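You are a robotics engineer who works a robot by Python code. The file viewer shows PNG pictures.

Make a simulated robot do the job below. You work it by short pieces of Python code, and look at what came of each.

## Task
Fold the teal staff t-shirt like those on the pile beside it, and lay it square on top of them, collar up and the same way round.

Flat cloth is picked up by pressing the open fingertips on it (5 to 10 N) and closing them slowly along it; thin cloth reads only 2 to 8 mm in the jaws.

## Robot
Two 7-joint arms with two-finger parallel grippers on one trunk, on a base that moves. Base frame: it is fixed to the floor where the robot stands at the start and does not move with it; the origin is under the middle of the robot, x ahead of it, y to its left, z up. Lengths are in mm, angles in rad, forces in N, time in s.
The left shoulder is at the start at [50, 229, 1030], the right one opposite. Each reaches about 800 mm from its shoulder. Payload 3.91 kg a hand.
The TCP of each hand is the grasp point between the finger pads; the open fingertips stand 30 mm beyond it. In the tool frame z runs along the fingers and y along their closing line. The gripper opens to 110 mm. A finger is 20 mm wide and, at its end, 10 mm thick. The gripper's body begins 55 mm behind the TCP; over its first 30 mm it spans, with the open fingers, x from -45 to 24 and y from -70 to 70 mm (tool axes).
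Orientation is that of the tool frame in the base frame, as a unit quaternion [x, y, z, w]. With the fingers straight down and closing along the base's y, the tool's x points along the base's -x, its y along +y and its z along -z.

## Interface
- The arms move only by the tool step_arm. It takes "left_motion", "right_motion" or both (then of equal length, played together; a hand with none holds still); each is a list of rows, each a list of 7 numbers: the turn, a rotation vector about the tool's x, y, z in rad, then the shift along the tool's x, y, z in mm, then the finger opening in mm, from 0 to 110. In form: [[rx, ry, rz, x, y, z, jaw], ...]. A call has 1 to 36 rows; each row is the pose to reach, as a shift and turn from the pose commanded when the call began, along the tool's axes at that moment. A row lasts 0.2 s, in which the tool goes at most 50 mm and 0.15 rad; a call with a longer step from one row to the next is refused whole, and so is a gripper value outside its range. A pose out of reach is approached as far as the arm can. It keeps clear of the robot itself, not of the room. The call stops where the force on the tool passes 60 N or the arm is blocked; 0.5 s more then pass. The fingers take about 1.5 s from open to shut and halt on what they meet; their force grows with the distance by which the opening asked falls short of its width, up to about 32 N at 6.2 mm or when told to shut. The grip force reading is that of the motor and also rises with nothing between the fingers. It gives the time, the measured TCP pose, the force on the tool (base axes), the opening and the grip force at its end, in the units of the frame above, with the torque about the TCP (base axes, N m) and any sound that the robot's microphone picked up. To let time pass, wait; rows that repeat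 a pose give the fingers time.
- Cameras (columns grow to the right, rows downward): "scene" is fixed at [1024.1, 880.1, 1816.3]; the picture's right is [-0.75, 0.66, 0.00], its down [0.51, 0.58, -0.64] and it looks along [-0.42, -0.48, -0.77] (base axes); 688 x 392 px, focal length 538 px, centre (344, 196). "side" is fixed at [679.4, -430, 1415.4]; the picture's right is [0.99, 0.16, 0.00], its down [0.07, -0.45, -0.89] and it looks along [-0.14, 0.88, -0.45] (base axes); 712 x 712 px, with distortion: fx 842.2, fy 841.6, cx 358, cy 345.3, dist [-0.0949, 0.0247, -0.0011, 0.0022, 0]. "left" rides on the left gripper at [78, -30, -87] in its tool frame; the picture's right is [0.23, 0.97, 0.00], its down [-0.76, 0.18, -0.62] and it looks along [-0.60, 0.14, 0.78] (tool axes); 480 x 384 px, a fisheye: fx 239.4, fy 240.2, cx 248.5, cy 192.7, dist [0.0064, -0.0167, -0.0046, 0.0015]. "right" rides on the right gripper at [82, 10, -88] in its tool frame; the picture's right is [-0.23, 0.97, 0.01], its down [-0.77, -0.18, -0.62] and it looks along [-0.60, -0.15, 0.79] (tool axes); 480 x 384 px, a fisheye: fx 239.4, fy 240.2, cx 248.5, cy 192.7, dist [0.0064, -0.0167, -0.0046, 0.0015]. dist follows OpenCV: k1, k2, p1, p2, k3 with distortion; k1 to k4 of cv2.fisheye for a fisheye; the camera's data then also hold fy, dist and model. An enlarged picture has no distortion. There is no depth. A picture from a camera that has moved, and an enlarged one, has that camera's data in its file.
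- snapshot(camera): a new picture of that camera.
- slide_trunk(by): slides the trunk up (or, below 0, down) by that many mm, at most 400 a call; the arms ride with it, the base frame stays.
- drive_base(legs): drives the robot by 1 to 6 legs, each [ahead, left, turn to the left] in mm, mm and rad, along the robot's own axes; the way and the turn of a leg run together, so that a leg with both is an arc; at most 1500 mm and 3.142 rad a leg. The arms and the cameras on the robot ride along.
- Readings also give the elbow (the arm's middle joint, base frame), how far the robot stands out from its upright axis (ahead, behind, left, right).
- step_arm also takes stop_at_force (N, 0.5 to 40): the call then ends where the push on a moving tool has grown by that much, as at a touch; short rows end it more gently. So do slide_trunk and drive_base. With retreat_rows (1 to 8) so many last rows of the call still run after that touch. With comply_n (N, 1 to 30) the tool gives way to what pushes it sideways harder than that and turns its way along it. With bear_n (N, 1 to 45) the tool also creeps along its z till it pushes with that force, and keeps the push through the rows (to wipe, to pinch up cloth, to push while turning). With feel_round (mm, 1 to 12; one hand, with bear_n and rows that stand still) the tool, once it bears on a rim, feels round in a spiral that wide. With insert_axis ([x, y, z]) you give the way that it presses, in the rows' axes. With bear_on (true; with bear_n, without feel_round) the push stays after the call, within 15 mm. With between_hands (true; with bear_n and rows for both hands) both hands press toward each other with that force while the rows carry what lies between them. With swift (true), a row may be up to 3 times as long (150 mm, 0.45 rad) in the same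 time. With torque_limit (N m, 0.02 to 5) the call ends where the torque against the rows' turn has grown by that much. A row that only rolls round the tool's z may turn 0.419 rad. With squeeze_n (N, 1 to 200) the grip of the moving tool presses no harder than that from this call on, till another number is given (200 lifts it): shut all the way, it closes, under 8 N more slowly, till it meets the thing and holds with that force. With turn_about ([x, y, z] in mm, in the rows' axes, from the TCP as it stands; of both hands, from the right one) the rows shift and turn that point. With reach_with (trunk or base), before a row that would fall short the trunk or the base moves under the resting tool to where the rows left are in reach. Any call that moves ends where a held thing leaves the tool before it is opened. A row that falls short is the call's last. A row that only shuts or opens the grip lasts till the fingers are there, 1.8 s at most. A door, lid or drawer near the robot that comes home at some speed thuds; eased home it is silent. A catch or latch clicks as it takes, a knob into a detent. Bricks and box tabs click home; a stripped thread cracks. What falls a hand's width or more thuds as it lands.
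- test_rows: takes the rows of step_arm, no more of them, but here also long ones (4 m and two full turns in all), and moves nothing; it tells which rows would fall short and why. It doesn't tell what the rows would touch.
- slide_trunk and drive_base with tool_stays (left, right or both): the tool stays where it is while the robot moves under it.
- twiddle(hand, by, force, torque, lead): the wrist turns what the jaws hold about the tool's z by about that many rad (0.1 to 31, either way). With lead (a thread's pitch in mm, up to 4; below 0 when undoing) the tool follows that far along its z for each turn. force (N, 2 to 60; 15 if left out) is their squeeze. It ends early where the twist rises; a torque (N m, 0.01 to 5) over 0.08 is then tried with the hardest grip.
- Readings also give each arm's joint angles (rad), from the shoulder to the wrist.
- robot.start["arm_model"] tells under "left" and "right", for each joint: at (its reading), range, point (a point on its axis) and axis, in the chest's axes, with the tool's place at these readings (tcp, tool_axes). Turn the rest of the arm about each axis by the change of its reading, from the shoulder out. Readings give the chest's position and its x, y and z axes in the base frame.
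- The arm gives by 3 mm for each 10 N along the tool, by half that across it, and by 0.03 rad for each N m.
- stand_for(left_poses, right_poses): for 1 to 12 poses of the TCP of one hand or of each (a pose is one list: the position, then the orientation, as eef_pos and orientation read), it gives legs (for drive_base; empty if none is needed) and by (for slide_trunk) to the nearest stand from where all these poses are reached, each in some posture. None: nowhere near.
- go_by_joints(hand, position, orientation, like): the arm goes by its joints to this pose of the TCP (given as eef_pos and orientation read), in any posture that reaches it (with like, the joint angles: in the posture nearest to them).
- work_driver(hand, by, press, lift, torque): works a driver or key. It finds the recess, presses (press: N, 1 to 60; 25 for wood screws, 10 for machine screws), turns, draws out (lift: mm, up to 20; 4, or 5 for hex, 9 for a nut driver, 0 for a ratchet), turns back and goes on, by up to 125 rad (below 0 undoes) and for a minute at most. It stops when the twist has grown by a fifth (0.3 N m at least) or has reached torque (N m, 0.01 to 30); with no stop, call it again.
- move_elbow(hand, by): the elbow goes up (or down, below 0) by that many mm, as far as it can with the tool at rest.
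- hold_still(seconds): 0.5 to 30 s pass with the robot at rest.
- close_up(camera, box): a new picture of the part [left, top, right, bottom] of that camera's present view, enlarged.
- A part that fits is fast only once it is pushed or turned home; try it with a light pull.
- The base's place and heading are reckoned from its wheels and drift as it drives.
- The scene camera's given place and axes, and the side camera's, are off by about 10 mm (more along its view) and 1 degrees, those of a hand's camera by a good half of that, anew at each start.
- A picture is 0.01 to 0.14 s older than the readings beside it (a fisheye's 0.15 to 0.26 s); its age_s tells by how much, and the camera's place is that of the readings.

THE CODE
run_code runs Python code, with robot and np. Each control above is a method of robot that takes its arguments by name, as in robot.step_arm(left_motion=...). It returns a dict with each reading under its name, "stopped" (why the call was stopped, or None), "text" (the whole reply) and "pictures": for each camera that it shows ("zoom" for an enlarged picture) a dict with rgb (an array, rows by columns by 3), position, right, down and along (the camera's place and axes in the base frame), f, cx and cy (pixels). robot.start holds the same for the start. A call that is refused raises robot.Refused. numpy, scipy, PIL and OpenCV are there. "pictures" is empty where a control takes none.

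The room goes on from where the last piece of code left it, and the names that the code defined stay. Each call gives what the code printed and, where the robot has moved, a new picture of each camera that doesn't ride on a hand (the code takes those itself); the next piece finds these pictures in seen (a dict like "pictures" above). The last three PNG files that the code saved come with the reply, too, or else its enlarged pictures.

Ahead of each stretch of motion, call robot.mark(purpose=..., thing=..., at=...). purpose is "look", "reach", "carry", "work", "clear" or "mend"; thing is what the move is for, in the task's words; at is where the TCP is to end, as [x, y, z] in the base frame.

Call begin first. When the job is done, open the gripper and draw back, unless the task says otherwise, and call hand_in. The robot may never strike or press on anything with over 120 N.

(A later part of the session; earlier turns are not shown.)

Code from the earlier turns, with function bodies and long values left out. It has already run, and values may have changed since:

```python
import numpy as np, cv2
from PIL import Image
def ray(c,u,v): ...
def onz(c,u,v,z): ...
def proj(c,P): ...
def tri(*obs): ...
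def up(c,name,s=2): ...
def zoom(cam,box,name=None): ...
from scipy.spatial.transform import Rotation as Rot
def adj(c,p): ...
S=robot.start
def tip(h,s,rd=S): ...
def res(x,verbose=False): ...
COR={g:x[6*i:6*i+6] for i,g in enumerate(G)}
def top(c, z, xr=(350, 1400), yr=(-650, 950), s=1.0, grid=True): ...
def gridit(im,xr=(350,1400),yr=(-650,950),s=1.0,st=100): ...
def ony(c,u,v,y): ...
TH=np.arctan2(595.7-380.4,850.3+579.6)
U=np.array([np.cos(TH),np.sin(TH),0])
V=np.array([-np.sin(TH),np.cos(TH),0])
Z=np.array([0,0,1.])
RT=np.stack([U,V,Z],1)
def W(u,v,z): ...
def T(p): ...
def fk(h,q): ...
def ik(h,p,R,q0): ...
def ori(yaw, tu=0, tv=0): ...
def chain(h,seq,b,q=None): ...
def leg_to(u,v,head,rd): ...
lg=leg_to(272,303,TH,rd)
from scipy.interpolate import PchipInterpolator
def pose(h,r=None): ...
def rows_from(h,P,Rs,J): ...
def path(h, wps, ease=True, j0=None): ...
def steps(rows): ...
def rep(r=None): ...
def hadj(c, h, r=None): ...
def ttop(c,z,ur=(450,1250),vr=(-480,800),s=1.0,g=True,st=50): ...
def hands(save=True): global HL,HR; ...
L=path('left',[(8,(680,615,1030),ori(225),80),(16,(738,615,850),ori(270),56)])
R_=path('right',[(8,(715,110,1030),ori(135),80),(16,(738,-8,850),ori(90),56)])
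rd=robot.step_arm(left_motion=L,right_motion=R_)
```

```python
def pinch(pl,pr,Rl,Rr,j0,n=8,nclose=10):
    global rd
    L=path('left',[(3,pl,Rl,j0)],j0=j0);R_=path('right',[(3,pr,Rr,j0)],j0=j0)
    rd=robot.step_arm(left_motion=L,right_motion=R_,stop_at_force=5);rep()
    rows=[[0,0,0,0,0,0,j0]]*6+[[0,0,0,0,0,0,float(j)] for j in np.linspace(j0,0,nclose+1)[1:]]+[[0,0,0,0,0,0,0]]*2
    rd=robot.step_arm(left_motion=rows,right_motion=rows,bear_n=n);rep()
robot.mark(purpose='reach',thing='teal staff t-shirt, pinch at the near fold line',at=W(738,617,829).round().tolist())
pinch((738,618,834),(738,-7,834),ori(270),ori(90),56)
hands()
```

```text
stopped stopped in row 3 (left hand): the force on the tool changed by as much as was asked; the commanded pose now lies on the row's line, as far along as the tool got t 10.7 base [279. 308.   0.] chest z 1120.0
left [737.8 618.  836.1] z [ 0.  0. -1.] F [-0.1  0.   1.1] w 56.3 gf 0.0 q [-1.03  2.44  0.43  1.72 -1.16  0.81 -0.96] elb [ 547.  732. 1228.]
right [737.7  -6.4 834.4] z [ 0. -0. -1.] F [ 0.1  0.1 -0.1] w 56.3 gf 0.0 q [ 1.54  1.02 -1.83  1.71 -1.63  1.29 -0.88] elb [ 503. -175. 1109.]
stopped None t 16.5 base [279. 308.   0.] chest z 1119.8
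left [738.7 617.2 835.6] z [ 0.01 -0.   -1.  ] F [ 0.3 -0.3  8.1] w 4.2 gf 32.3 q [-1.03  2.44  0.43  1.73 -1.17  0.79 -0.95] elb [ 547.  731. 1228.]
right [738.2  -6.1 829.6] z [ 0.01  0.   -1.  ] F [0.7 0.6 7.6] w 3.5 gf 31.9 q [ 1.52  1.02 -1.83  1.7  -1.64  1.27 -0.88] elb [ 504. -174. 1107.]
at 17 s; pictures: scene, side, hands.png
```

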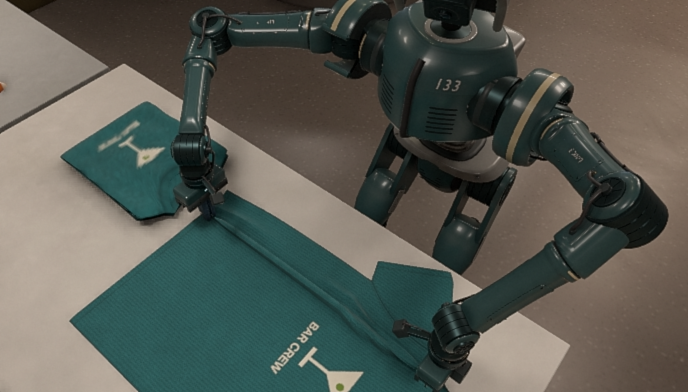

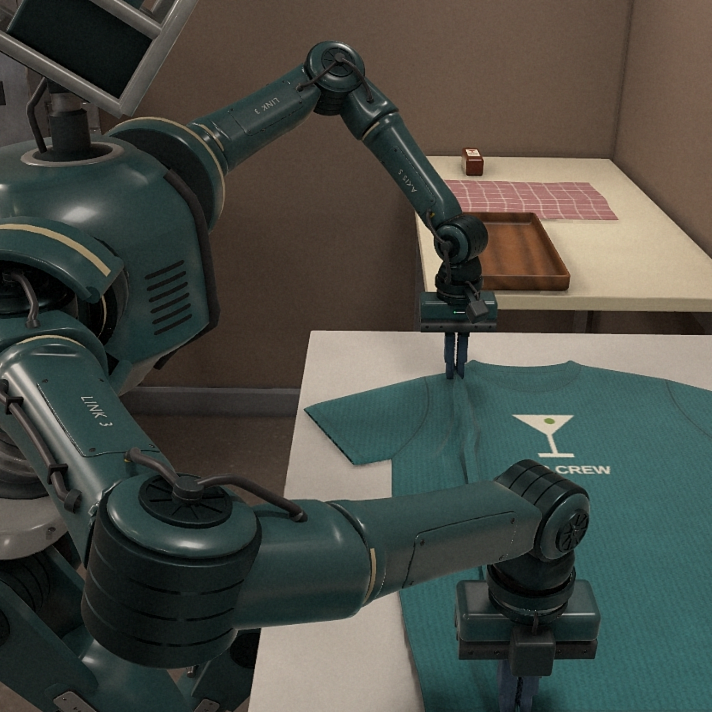

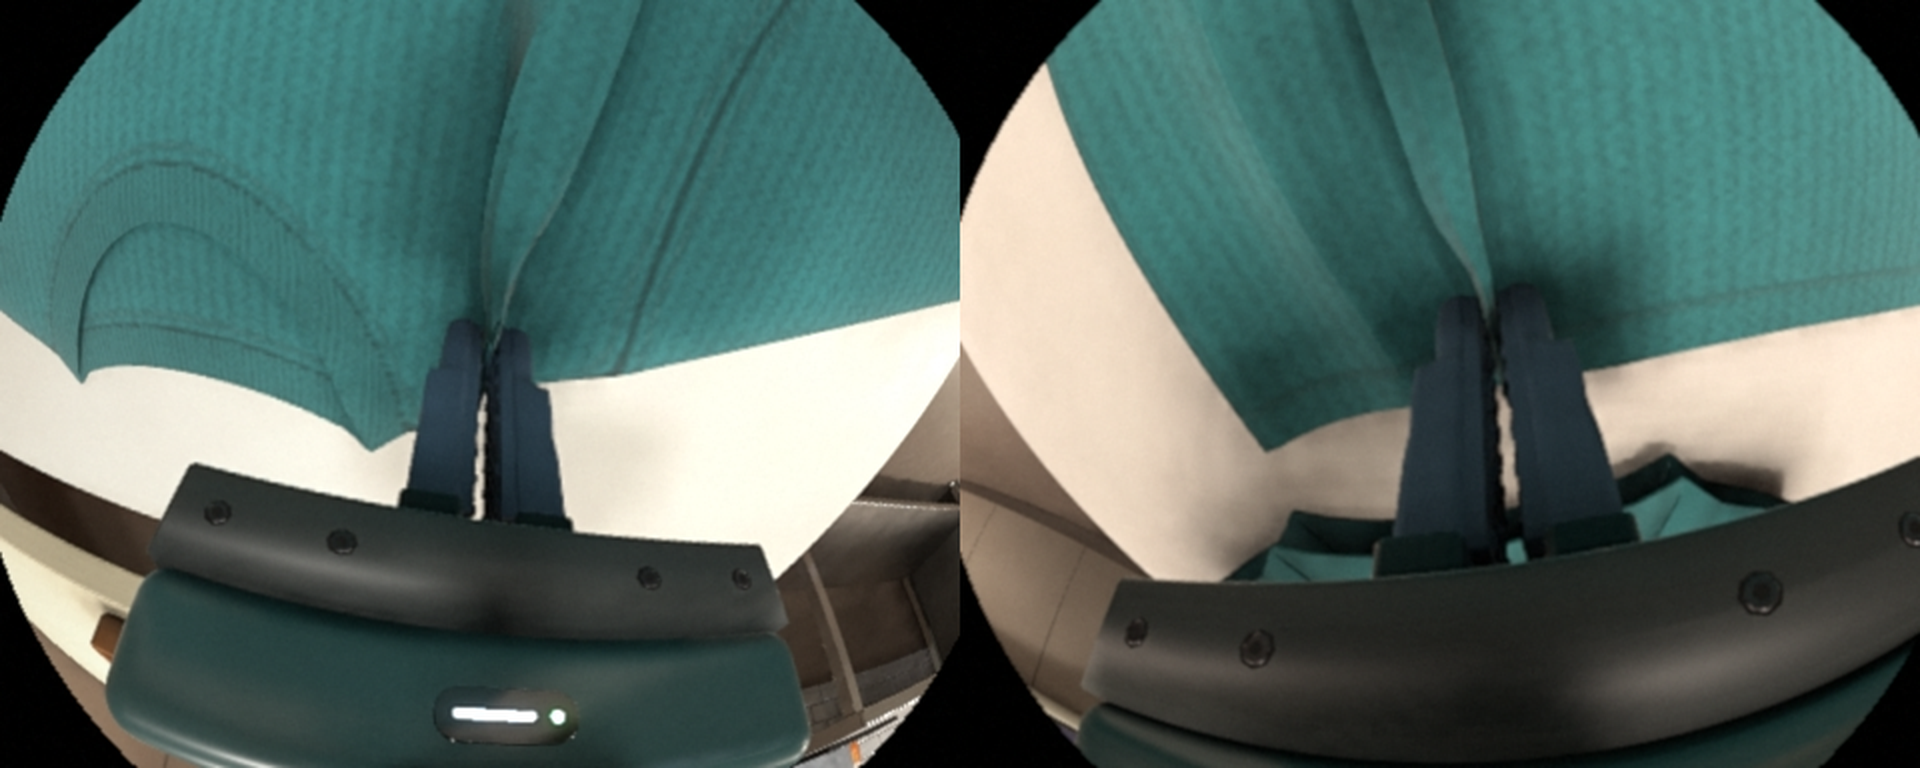

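```python
VL,VR=618.5,-7.5;DZL=6
def both(w,vl=None,vr=None,j0=0,ease=True):
    vl=VL if vl is None else vl;vr=VR if vr is None else vr
    return (path('left',[(n,(u,vl,z+DZL),ori(270,t),j) for n,u,z,t,j in w],ease,j0),path('right',[(n,(u,vr,z),ori(90,t),j) for n,u,z,t,j in w],ease,j0))
L,R_=both([(4,752,875,2,0),(10,820,995,12,0),(16,885,1078,22,0)])
print(steps(L),steps(R_))
L2,R2=both([(6,885,1078,22,0),(20,612,838,25,0)])
print(robot.test_rows(left_motion=L+L2[6:],right_motion=R_+R2[6:])['text'])
robot.mark(purpose='work',thing='teal staff t-shirt, fold the near side under',at=W(885,618,1084).round().tolist())
rd=robot.step_arm(left_motion=L,right_motion=R_);rep();hands()
```

```text
(np.float64(26.0), np.float64(0.038)) (np.float64(25.9), np.float64(0.038))
every row is in reach
stopped None t 20.2 base [279. 308.   0.] chest z 1119.0
left [ 885.8  618.1 1078.8] z [ 0.37 -0.   -0.93] F [-0.1 -1.1 -0.8] w 3.8 gf 32.5 q [-0.82  2.52  0.7   1.28 -1.04  1.09 -1.18] elb [ 530.  708. 1284.]
right [ 886.1   -7.1 1072.2] z [ 0.37 -0.   -0.93] F [ 0.3  1.3 -0.6] w 3.5 gf 31.8 q [ 1.86  0.79 -1.62  1.27 -1.6   1.44 -1.09] elb [ 548. -127. 1185.]
at 20 s; pictures: scene, side, hands.png
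```

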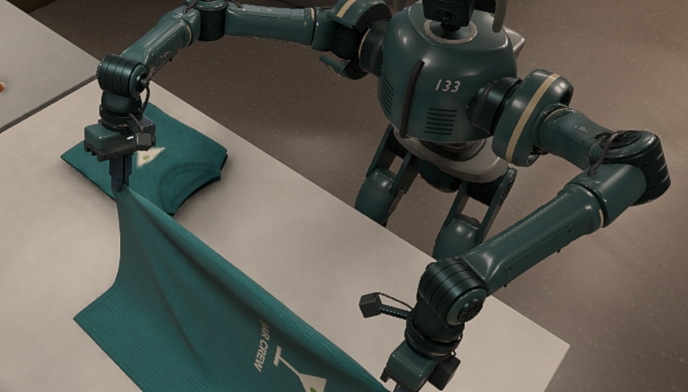

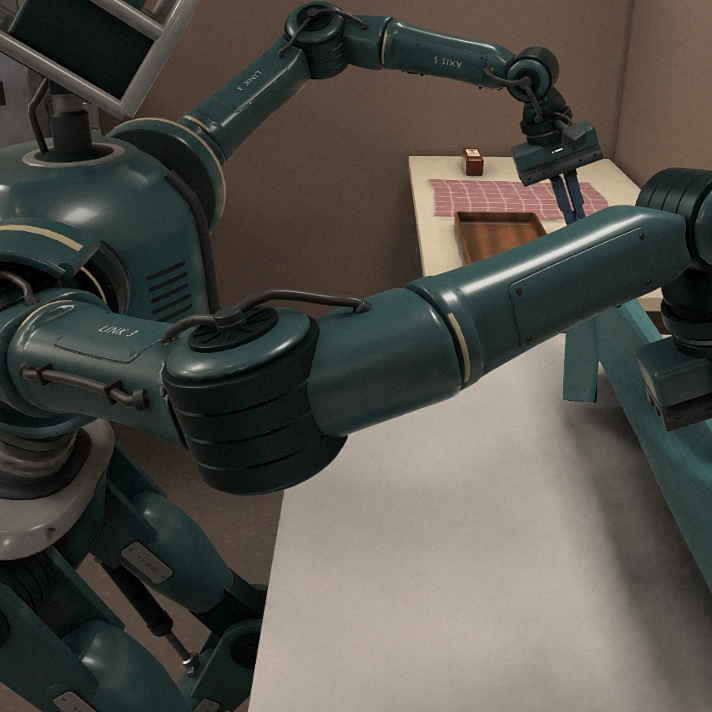

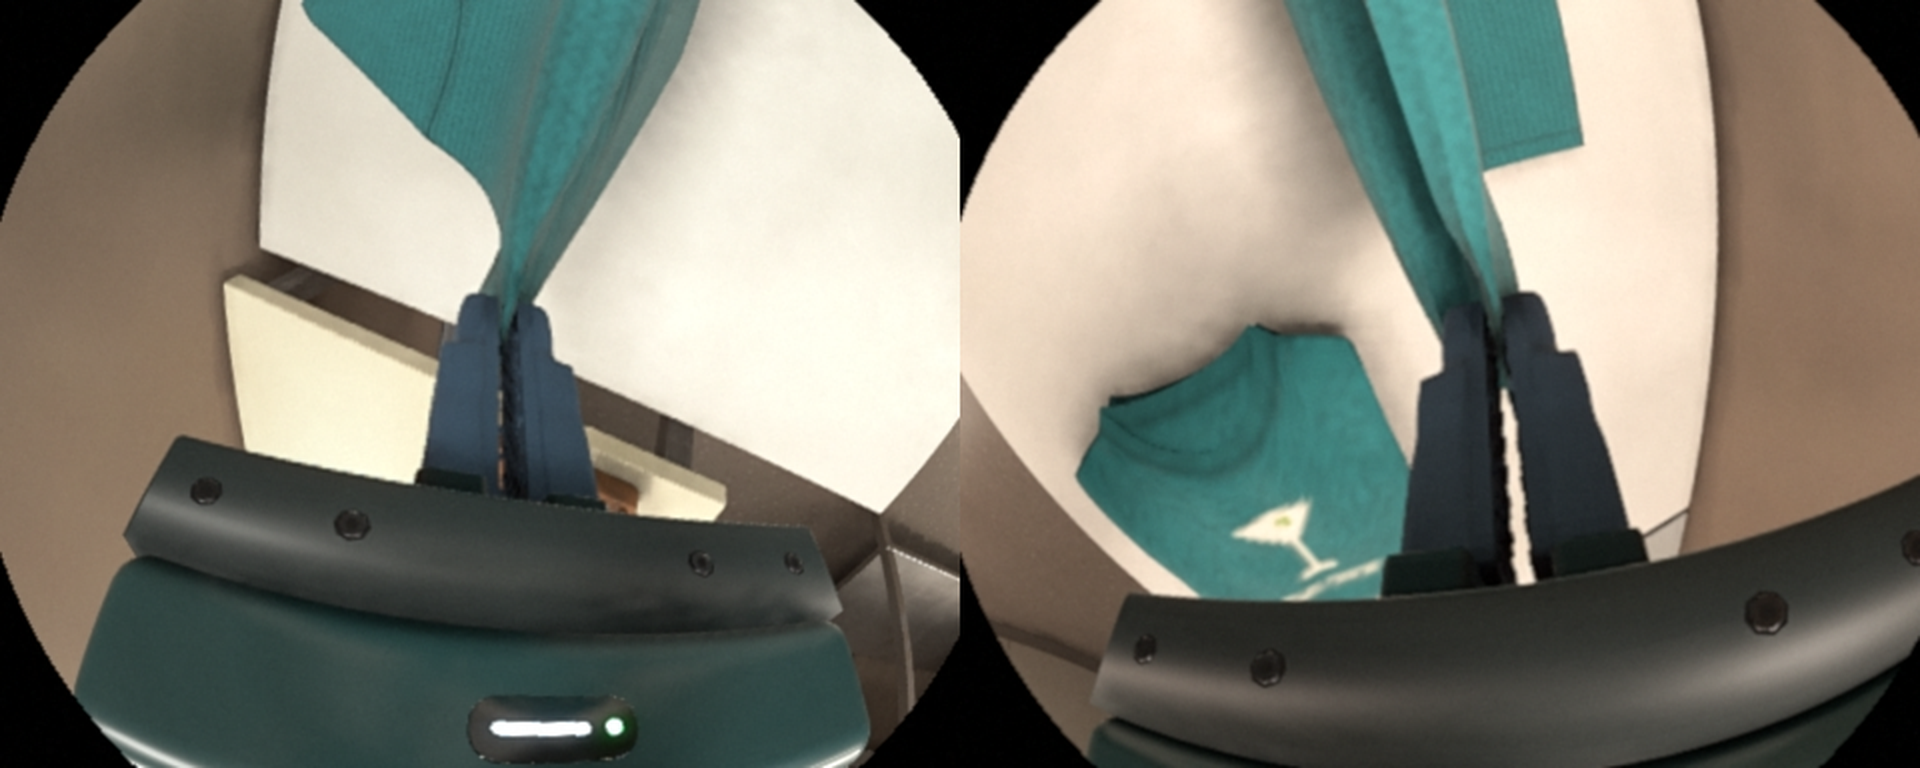

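```python
z=zoom('side',[500,290,712,502],'z.png')
c=adj(z,COR['sd'])
for p in [(890,504,797),(890,504,825),(890,367,905),(890,386,950)]:print(p,proj(c,W(*p)).round())
z=zoom('scene',[40,160,330,392],'z2.png')
```

```text
(890, 504, 797) [228. 420.]
(890, 504, 825) [235. 363.]
(890, 367, 905) [336. 360.]
(890, 386, 950) [339. 229.]
at 22 s; pictures: z.png, z2.png
```

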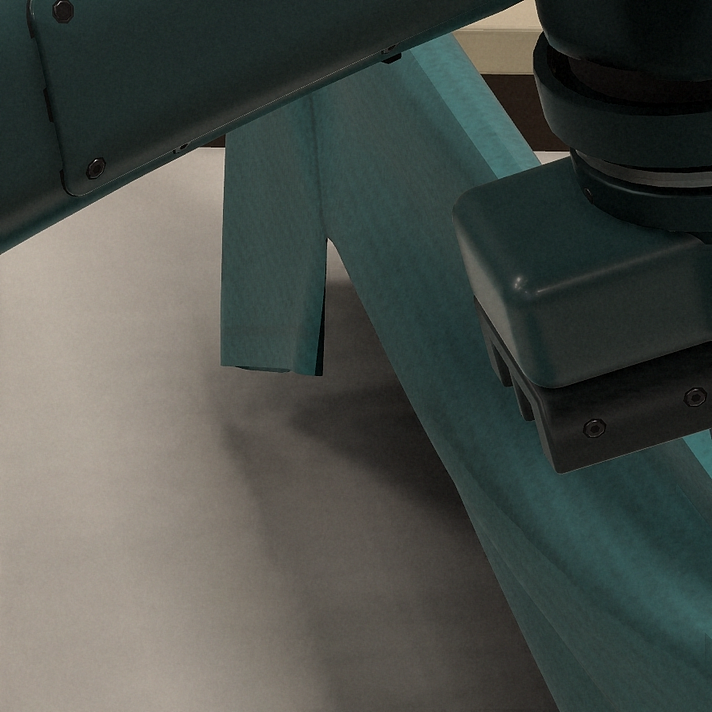

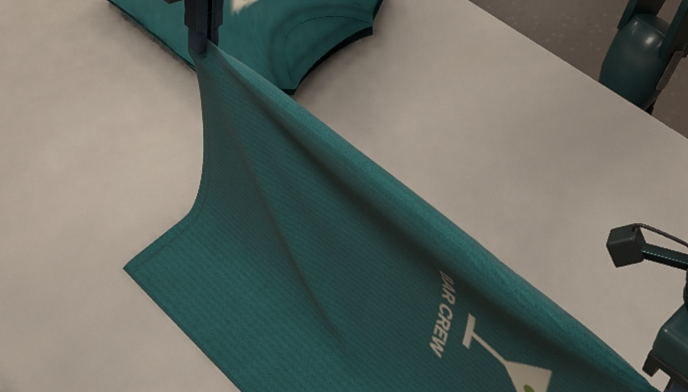

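```python
L,R_=both([(3,866,1047,22,0),(10,742,945,25,0),(17,632,852,27,0),(20,612,839,27,0)])
print(steps(L),robot.test_rows(left_motion=L,right_motion=R_)['text'])
robot.mark(purpose='work',thing='teal staff t-shirt, fold the near side under',at=W(612,618,845).round().tolist())
rd=robot.step_arm(left_motion=L,right_motion=R_);rep();hands()
```

```text
(np.float64(26.0), np.float64(0.009)) every row is in reach
stopped None t 25.9 base [279. 308.   0.] chest z 1119.5
left [613.  618.  843.6] z [ 0.46  0.   -0.89] F [ 0.1 -0.4 -0.2] w 3.8 gf 32.1 q [-0.65  1.84  0.05  2.47 -2.5   0.89 -0.12] elb [ 398.  836. 1174.]
right [613.   -6.4 838.8] z [ 0.45 -0.   -0.89] F [0.5 0.6 0.2] w 3.5 gf 32.2 q [ 1.37  1.54 -1.88  2.44 -2.42  1.03 -0.41] elb [ 352. -229. 1108.]
at 26 s; pictures: scene, side, hands.png
```

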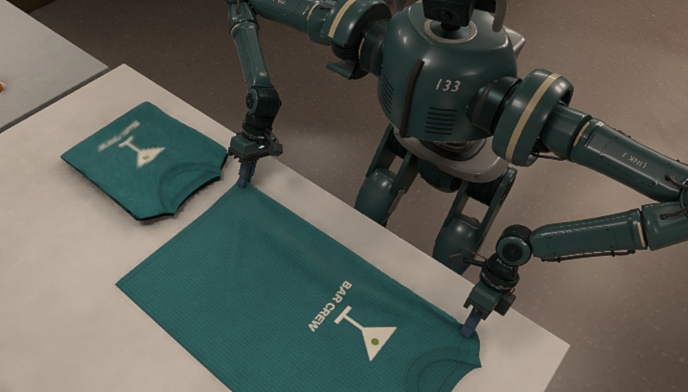

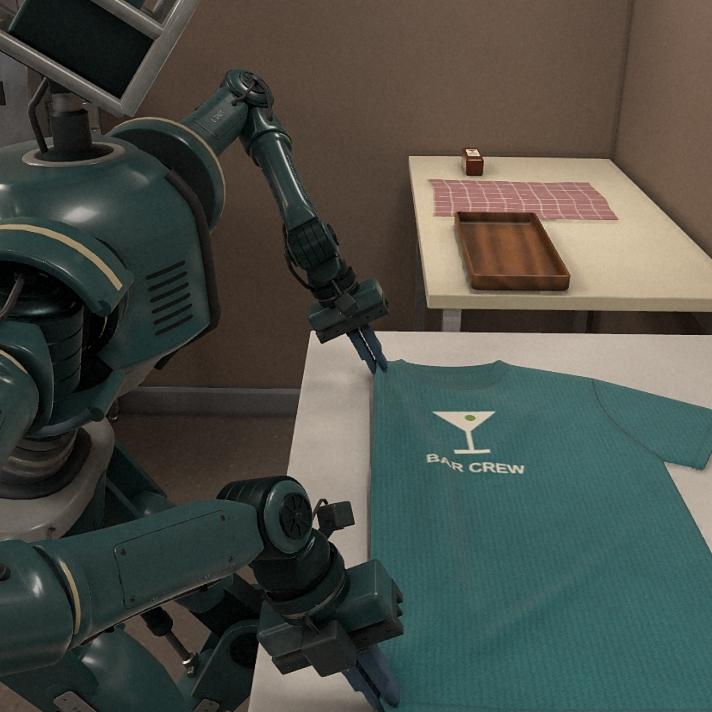

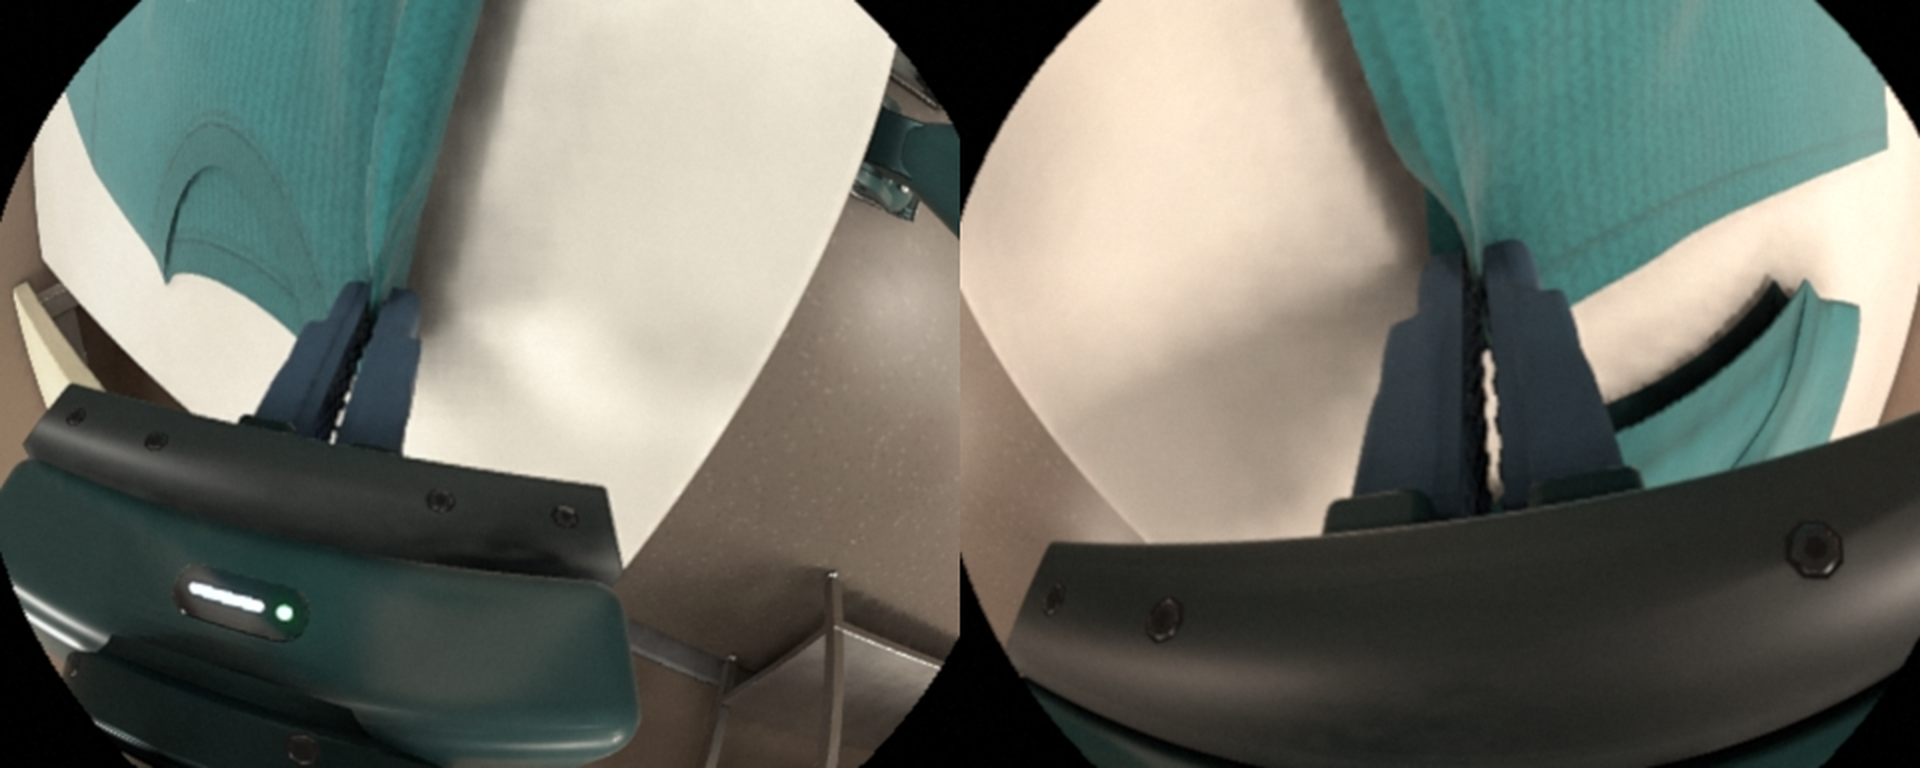

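```python
L,R_=both([(3,610,841,26,20),(6,602,866,20,32),(10,615,915,6,50)],j0=3.5)
print(steps(L),robot.test_rows(left_motion=L,right_motion=R_)['text'])
robot.mark(purpose='clear',thing='teal staff t-shirt',at=W(615,618,921).round().tolist())
rd=robot.step_arm(left_motion=L,right_motion=R_);rep();hands()
def fixedtop(z=801,name='top.png',ur=(480,1180),vr=(-480,800)):
    a=robot.snapshot(camera='scene')['pictures']['scene'];b=robot.snapshot(camera='side')['pictures']['side']
    A=ttop(adj(a,COR['sc']),z,ur,vr);B=ttop(adj(b,COR['sd']),z,ur,vr)
    Image.fromarray(np.vstack([A,B])).save(name)
fixedtop()
```

```text
(np.float64(16.8), np.float64(0.081)) every row is in reach
stopped None t 28.9 base [279. 308.   0.] chest z 1120.2
left [614.6 618.4 922. ] z [ 0.1   0.   -0.99] F [-0.1  0.  -0.2] w 52.5 gf 0.0 q [-0.37  2.22  0.08  2.33 -1.42  0.85 -0.68] elb [ 417.  784. 1289.]
right [614.   -7.3 915.6] z [ 0.11 -0.   -0.99] F [ 0.2  0.2 -0.3] w 50.2 gf 0.0 q [ 1.68  1.43 -1.74  2.32 -1.7   1.44 -0.69] elb [ 386. -225. 1123.]
at 29 s; pictures: scene, side, hands.png, top.png
```

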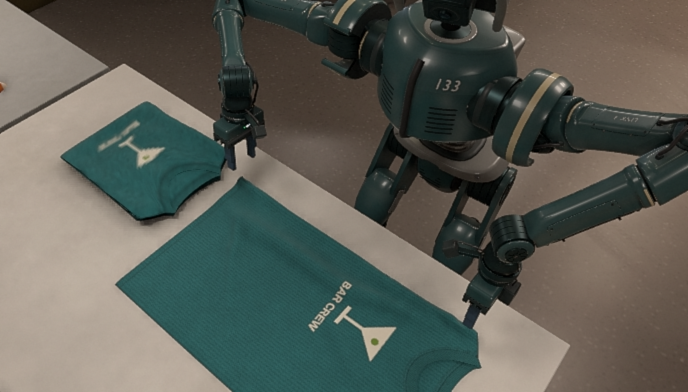

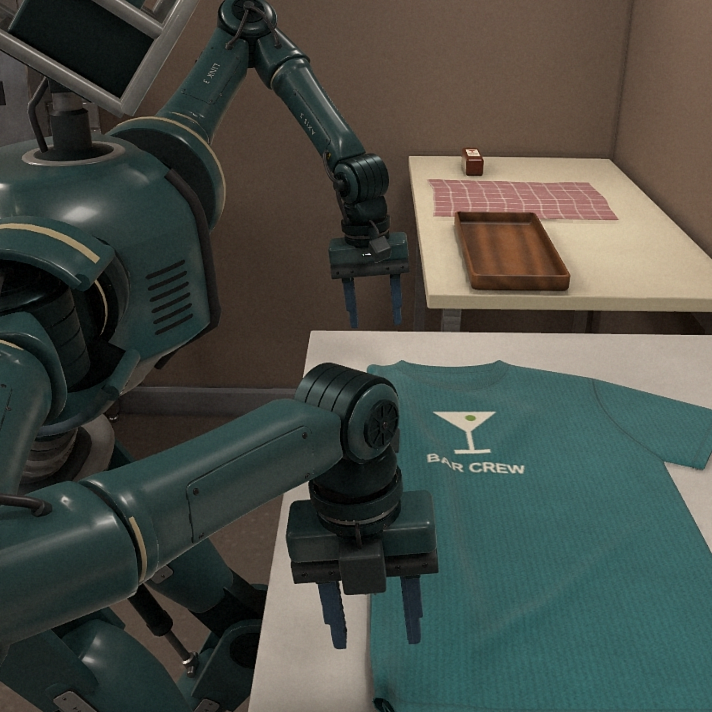

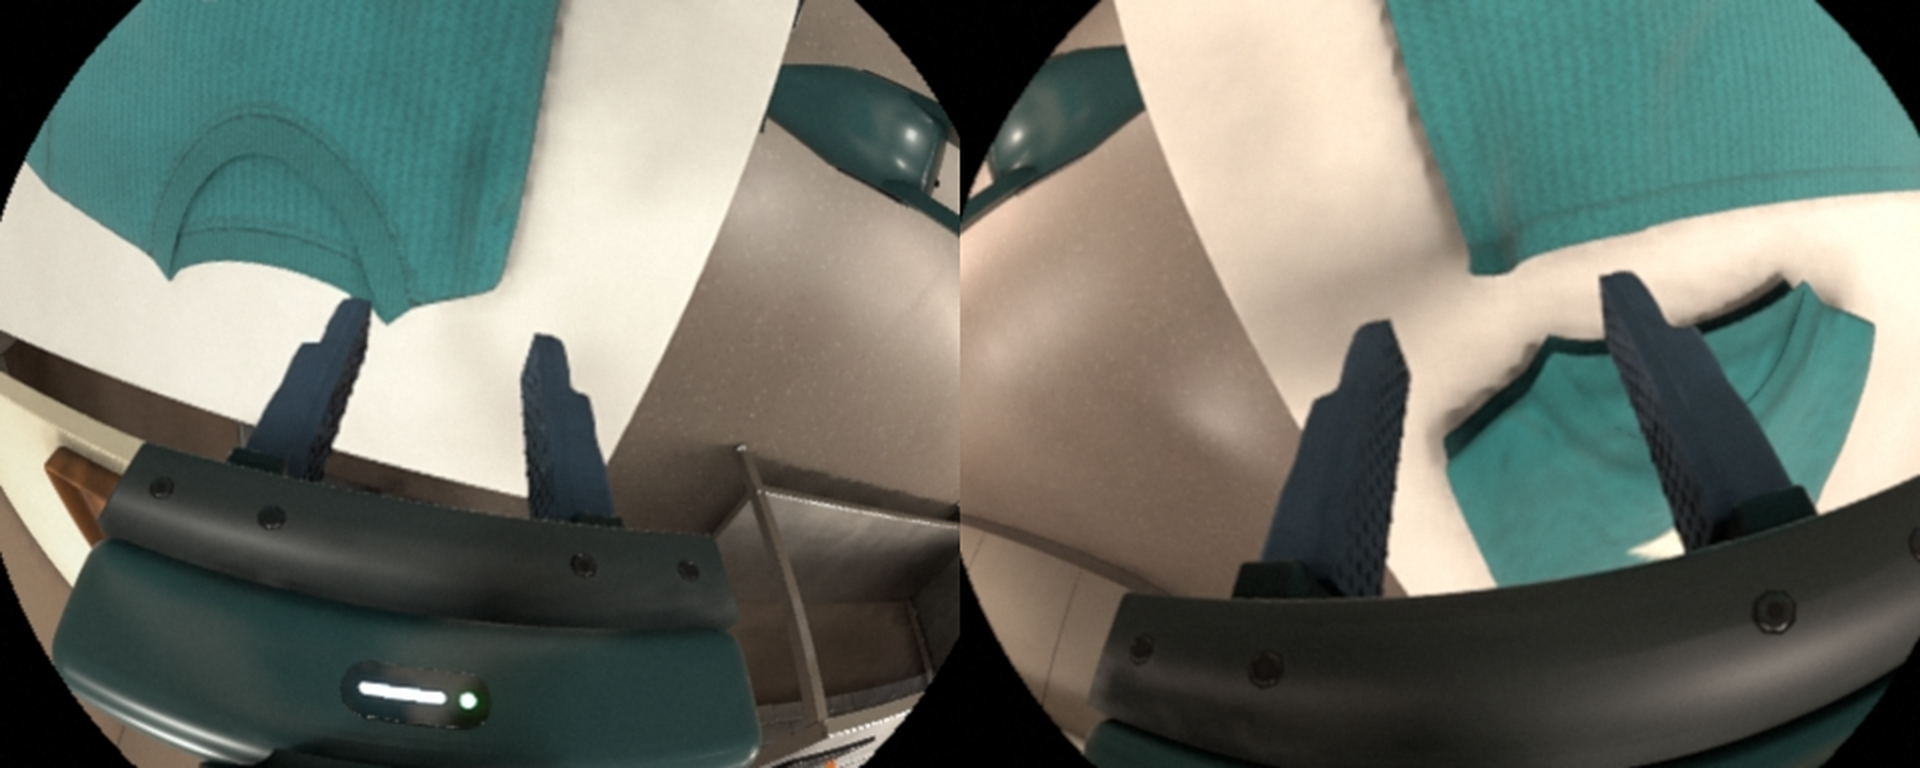

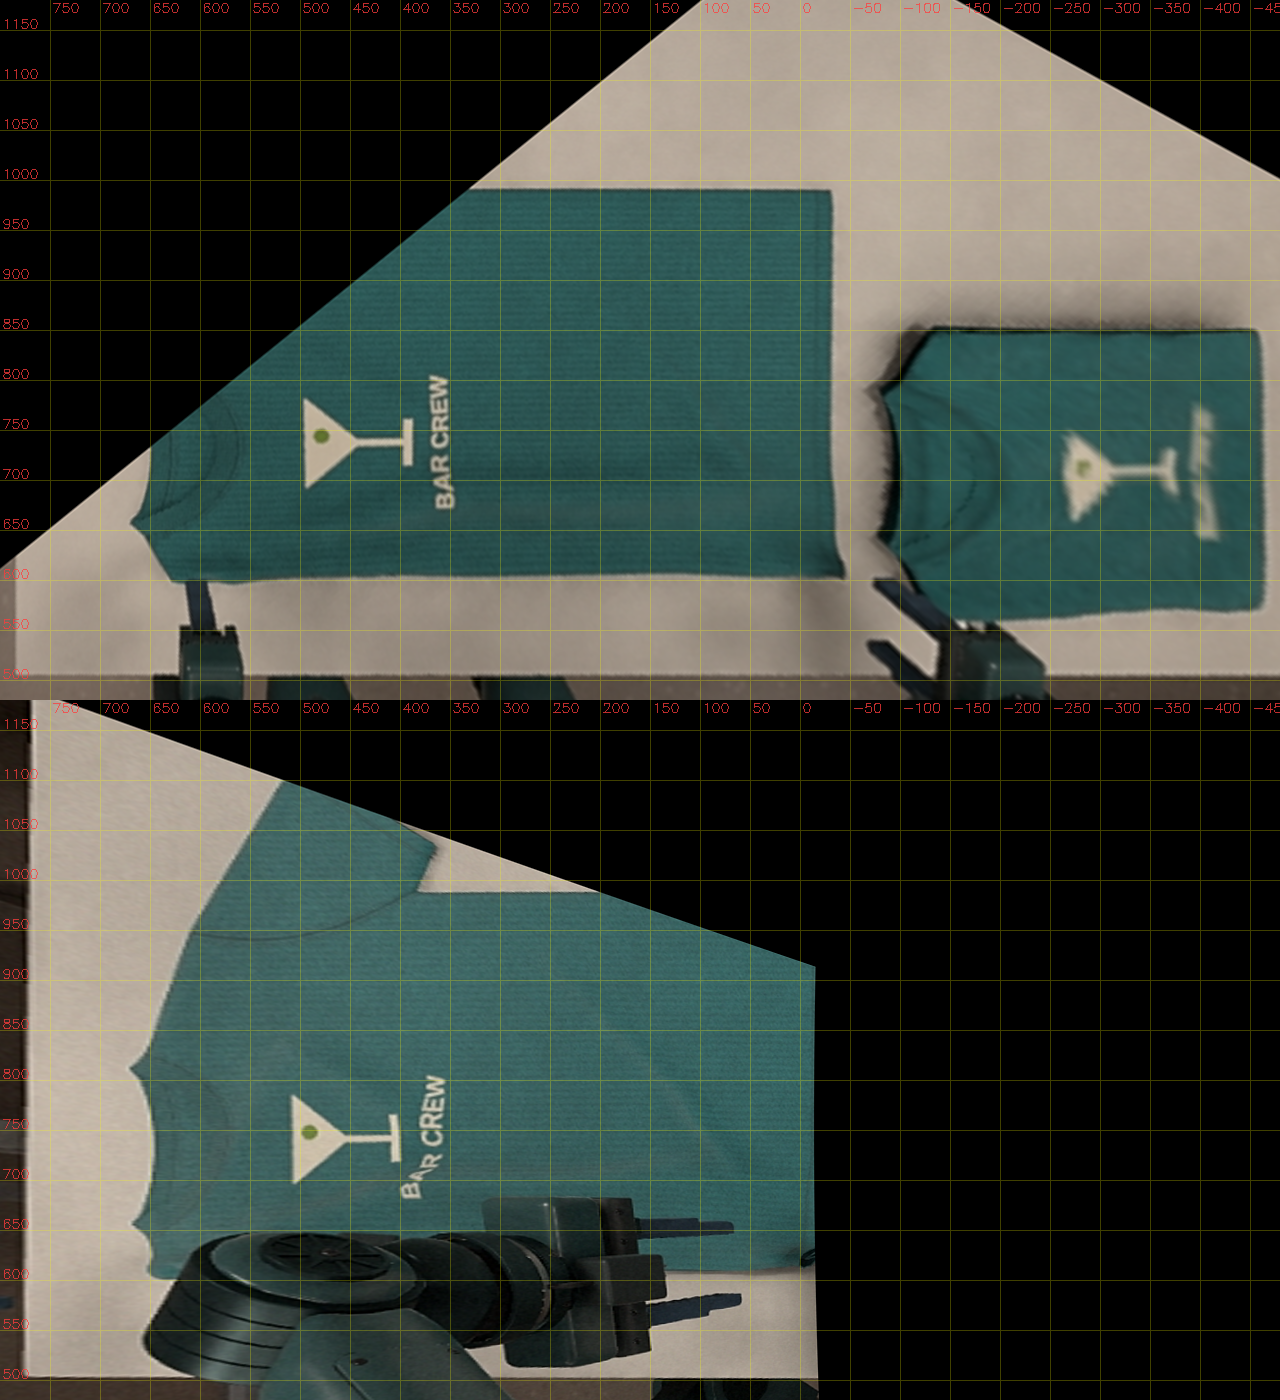

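```python
za=zoom('side',[350,340,600,590],'z.png')
zb=zoom('scene',[220,160,500,392],'z2.png')
zc=zoom('side',[340,612,440,712],'z3.png')
L,R_=both([(6,760,925,0,56),(12,879,850,0,56)],j0=52)
print(robot.test_rows(left_motion=L,right_motion=R_)['text'])
```

```text
left hand would fall short: row 10, 11, 12 (row 10: joint 1, 2 at its end (1 is at the shoulder); short by 24.0 mm and 0.0 rad; another posture of the arm reaches the last pose; with reach_with the robot looks for a place from which the rows are in reach)
at 29 s; pictures: scene, side, z.png, z2.png, z3.png
```

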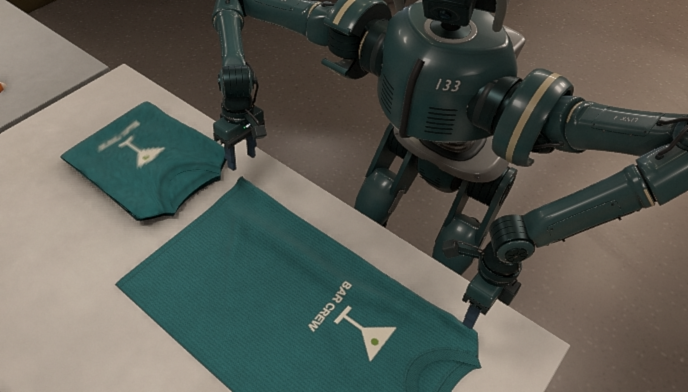

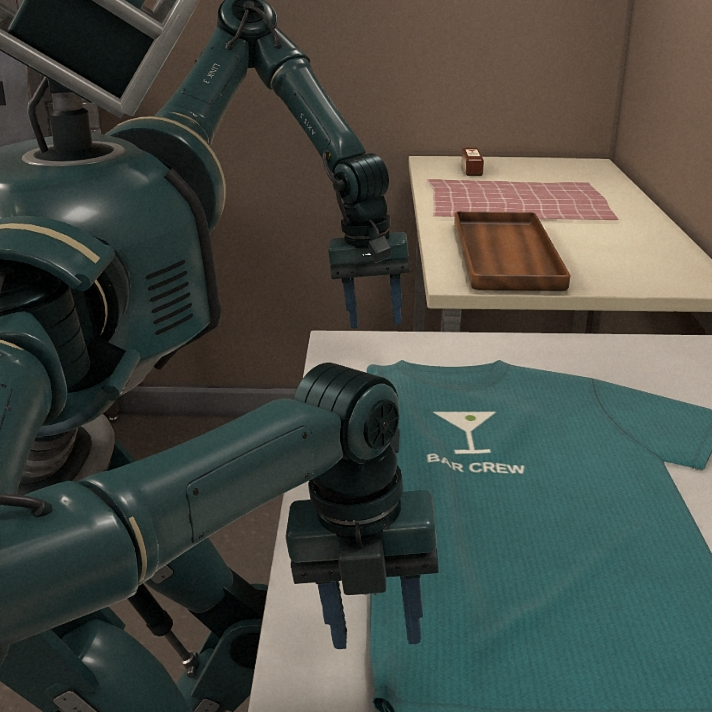

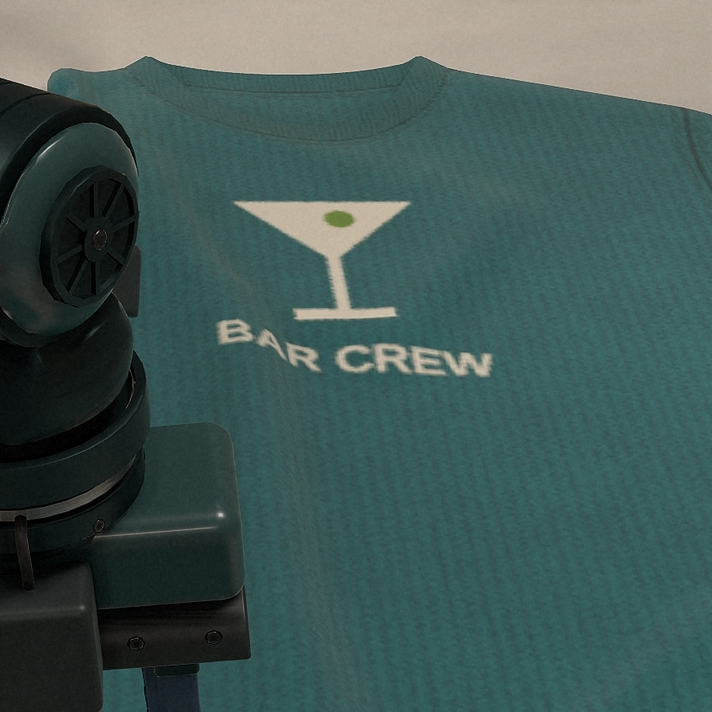

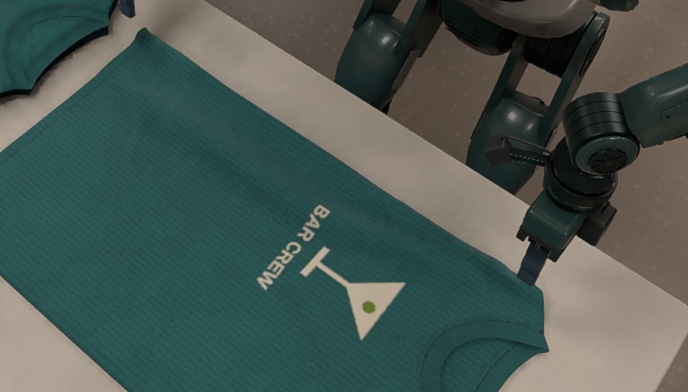

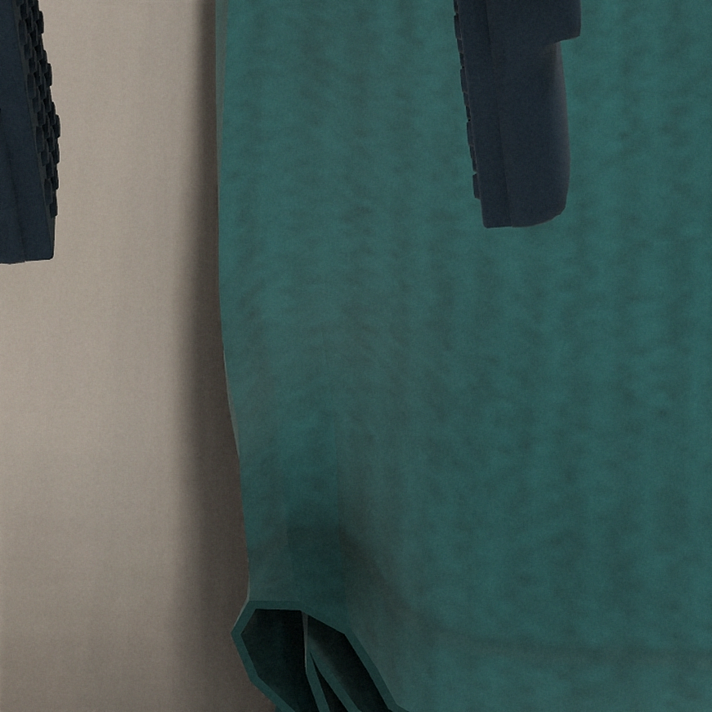

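```python
ca,cb=adj(za,COR['sd']),adj(zb,COR['sc'])
for n,p,q in [('B',(231,333),(322,212)),('A',(268,343),(313,223)),('R',(303,358),(304,234)),('C',(352,360),(293,247)),('W',(475,364),(267,281)),('olive',(339,218),(369,307)),('gN',(233,201),(406,283)),('gF',(412,202),(361,340))]:
    P,e=tri((ca,*p),(cb,*q));print(n,T(P).round(1),e)
def enh(c,name,s=1):
    g=c['rgb'].astype(np.float32)[...,1];g=cv2.GaussianBlur(g,(0,0),2.5);m=np.median(g)
    Image.fromarray(np.clip((g-m)*7+128,0,255).astype(np.uint8)).resize((int(g.shape[1]*s),int(g.shape[0]*s))).save(name)
zs=zoom('side',[330,340,712,712]);enh(zs,'e1.png');enh(zb,'e2.png',1.5)
zr=zoom('right',[200,0,480,200],'z.png')
```

```text
B [686.4 362.4 818.1] [0.8, 0.8]
A [703.3 361.8 813.3] [0.9, 0.9]
R [719.2 360.4 806.3] [0.9, 0.9]
C [741.2 360.9 805.2] [0.8, 0.8]
W [795.8 364.3 802.1] [0.7, 0.7]
olive [746.6 480.6 807.9] [0.2, 0.2]
gN [694.9 496.6 807.8] [0.1, 0.1]
gF [784.5 497.3 807.6] [0.1, 0.1]
at 29 s; pictures: e1.png, e2.png, z.png
```

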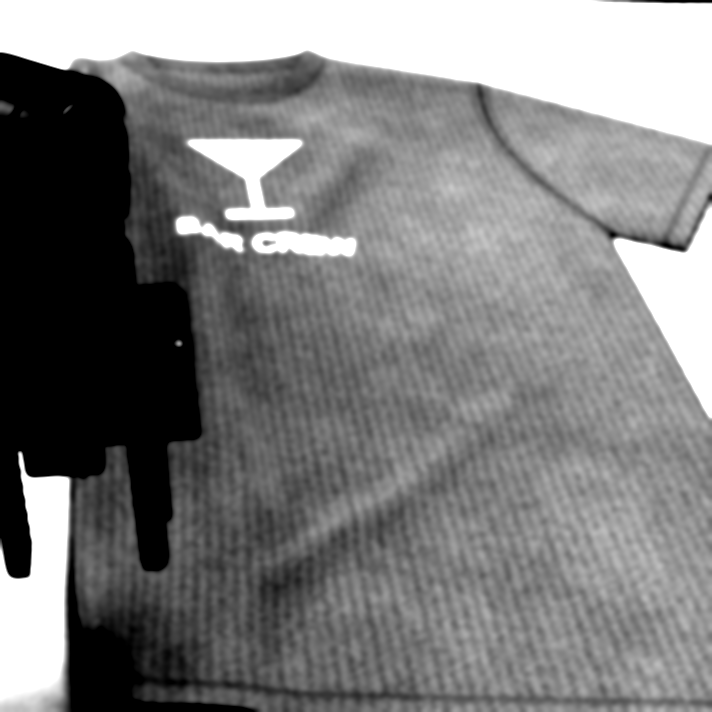

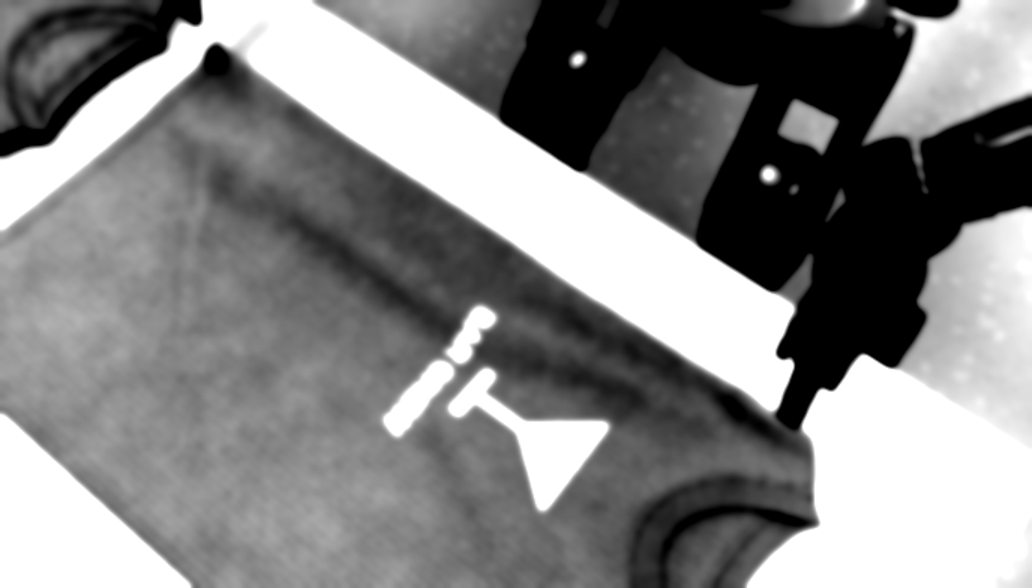

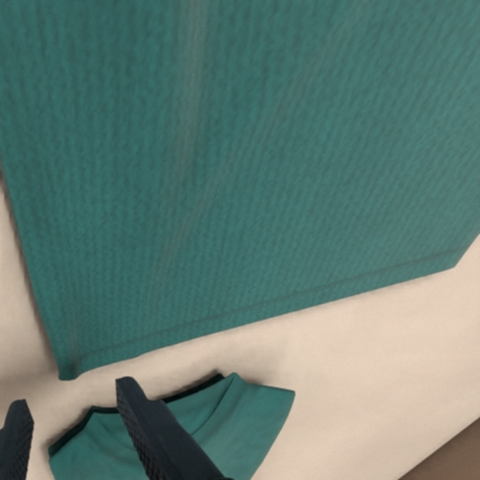

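```python
def chest():
    return np.array(rd['chest position']),np.array(rd['chest axes']).T
def to_chest(p,R):
    c,A=chest();return A.T@(W(*p)-c),A.T@RT@R
def from_chest(p):
    c,A=chest();return T(c+A@p)
q0=np.array(rd['left_joint angles'])
for tgt in [(800,615,930),(860,615,915)]:
  for qs in ([1.69,0.8,-2.0,1.4,-1.3,1.2,-1.1],[2.1,0.8,-2.4,1.4,-1.0,1.1,-1.1],[1.2,0.8,-1.4,1.4,-1.8,1.5,-1.1]):
    q1,e=ik('left',*to_chest(tgt,ori(270)),np.array(qs));print(tgt,q1.round(2),round(e,1))
    print([tuple(from_chest(fk('left',q0+(q1-q0)*s)[0]).round().astype(int).tolist()) for s in np.linspace(0,1,7)])
```

```text
(800, 615, 930) [ 1.87  0.85 -2.02  1.48 -1.35  1.37 -1.  ] 0.0
[(614, 619, 922), (630, 696, 929), (640, 720, 903), (667, 695, 869), (708, 646, 856), (752, 611, 873), (800, 615, 930)]
(800, 615, 930) [ 2.11  0.71 -2.45  1.48 -1.08  1.15 -1.08] 0.0
[(614, 619, 922), (624, 690, 920), (634, 692, 882), (664, 640, 847), (701, 581, 837), (744, 564, 856), (800, 615, 930)]
(800, 615, 930) [ 1.39  0.88 -1.3   1.48 -1.7   1.69 -0.99] 0.0
[(614, 619, 922), (640, 694, 938), (653, 736, 926), (674, 738, 899), (711, 707, 882), (756, 660, 890), (800, 615, 930)]
(860, 615, 915) [ 1.76  0.67 -2.    1.13 -1.3   1.36 -1.17] 0.0
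[(614, 619, 922), (641, 708, 925), (655, 741, 885), (688, 714, 836), (737, 659, 815), (796, 617, 835), (860, 615, 915)]
(860, 615, 915) [ 1.94  0.57 -2.38  1.13 -1.    1.2  -1.24] 0.0
[(614, 619, 922), (632, 703, 914), (644, 715, 862), (677, 666, 811), (723, 603, 791), (783, 580, 816), (860, 615, 915)]
(860, 615, 915) [ 1.41  0.69 -1.33  1.13 -1.74  1.65 -1.15] 0.0
[(614, 619, 922), (655, 709, 938), (674, 764, 917), (703, 767, 877), (751, 727, 850), (807, 668, 860), (860, 615, 915)]
at 29 s; pictures: none, as the robot has not moved
```

```python
robot.mark(purpose='reach',thing='teal staff t-shirt, far fold line at shoulder and hem',at=W(879,615,835).round().tolist())
tgt=(790,615,945)
q1,e=ik('left',*to_chest(tgt,ori(270)),np.array([1.3,0.85,-1.35,1.5,-1.75,1.55,-1.05]));print(q1,e)
rd=robot.go_by_joints(hand='left',position=W(*tgt).tolist(),orientation=Rot.from_matrix(RT@ori(270)).as_quat().tolist(),like=q1.tolist());rep()
L=path('left',[(6,(850,615,905),ori(270),56),(11,(879,615,853),ori(270),56)])
R_=path('right',[(6,(790,-7,905),ori(90),56),(11,(879,-7,848),ori(90),56)])
t=robot.test_rows(left_motion=L,right_motion=R_)['text'];print(steps(L),steps(R_),t)
if 'every row' in t:
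    rd=robot.step_arm(left_motion=L,right_motion=R_);rep();hands()
    Image.fromarray(np.hstack([ttop(hadj(HL,'left'),804,(720,1000),(500,780),2.5,st=20),ttop(hadj(HR,'right'),800,(720,1000),(-140,140),2.5,st=20)])).save('t.png')
```

```text
[ 1.41634075  0.90536416 -1.29907069  1.52867001 -1.67317425  1.71575242
 -0.96180949] 0.0038169620053216
stopped None t 32.8 base [279. 308.   0.] chest z 1119.4
left [789.4 614.7 944.7] z [-0.  0. -1.] F [-0.2  0.2 -0.1] w 50.2 gf 0.1 q [ 1.4   0.9  -1.28  1.53 -1.68  1.73 -0.96] elb [ 535.  768. 1091.]
right [613.8  -7.6 915.2] z [ 0.11 -0.   -0.99] F [0.1 0.1 0.1] w 50.2 gf 0.0 q [ 1.68  1.44 -1.74  2.32 -1.7   1.44 -0.69] elb [ 386. -225. 1122.]
(np.float64(16.0), np.float64(0.001)) (np.float64(39.4), np.float64(0.027)) every row is in reach
stopped None t 35.5 base [279. 308.   0.] chest z 1120.0
left [879.4 615.  853.4] z [ 0.01 -0.   -1.  ] F [-0.1  0.2 -0.2] w 55.0 gf 0.0 q [ 1.34  0.61 -1.37  0.95 -1.76  1.51 -1.23] elb [ 590.  697. 1063.]
right [879.3  -7.5 847.6] z [-0.  0. -1.] F [0.  0.1 0.1] w 55.0 gf 0.0 q [ 1.5   0.59 -1.74  0.9  -1.49  1.37 -1.26] elb [ 593.  -77. 1097.]
at 35 s; pictures: scene, side, hands.png, t.png
```

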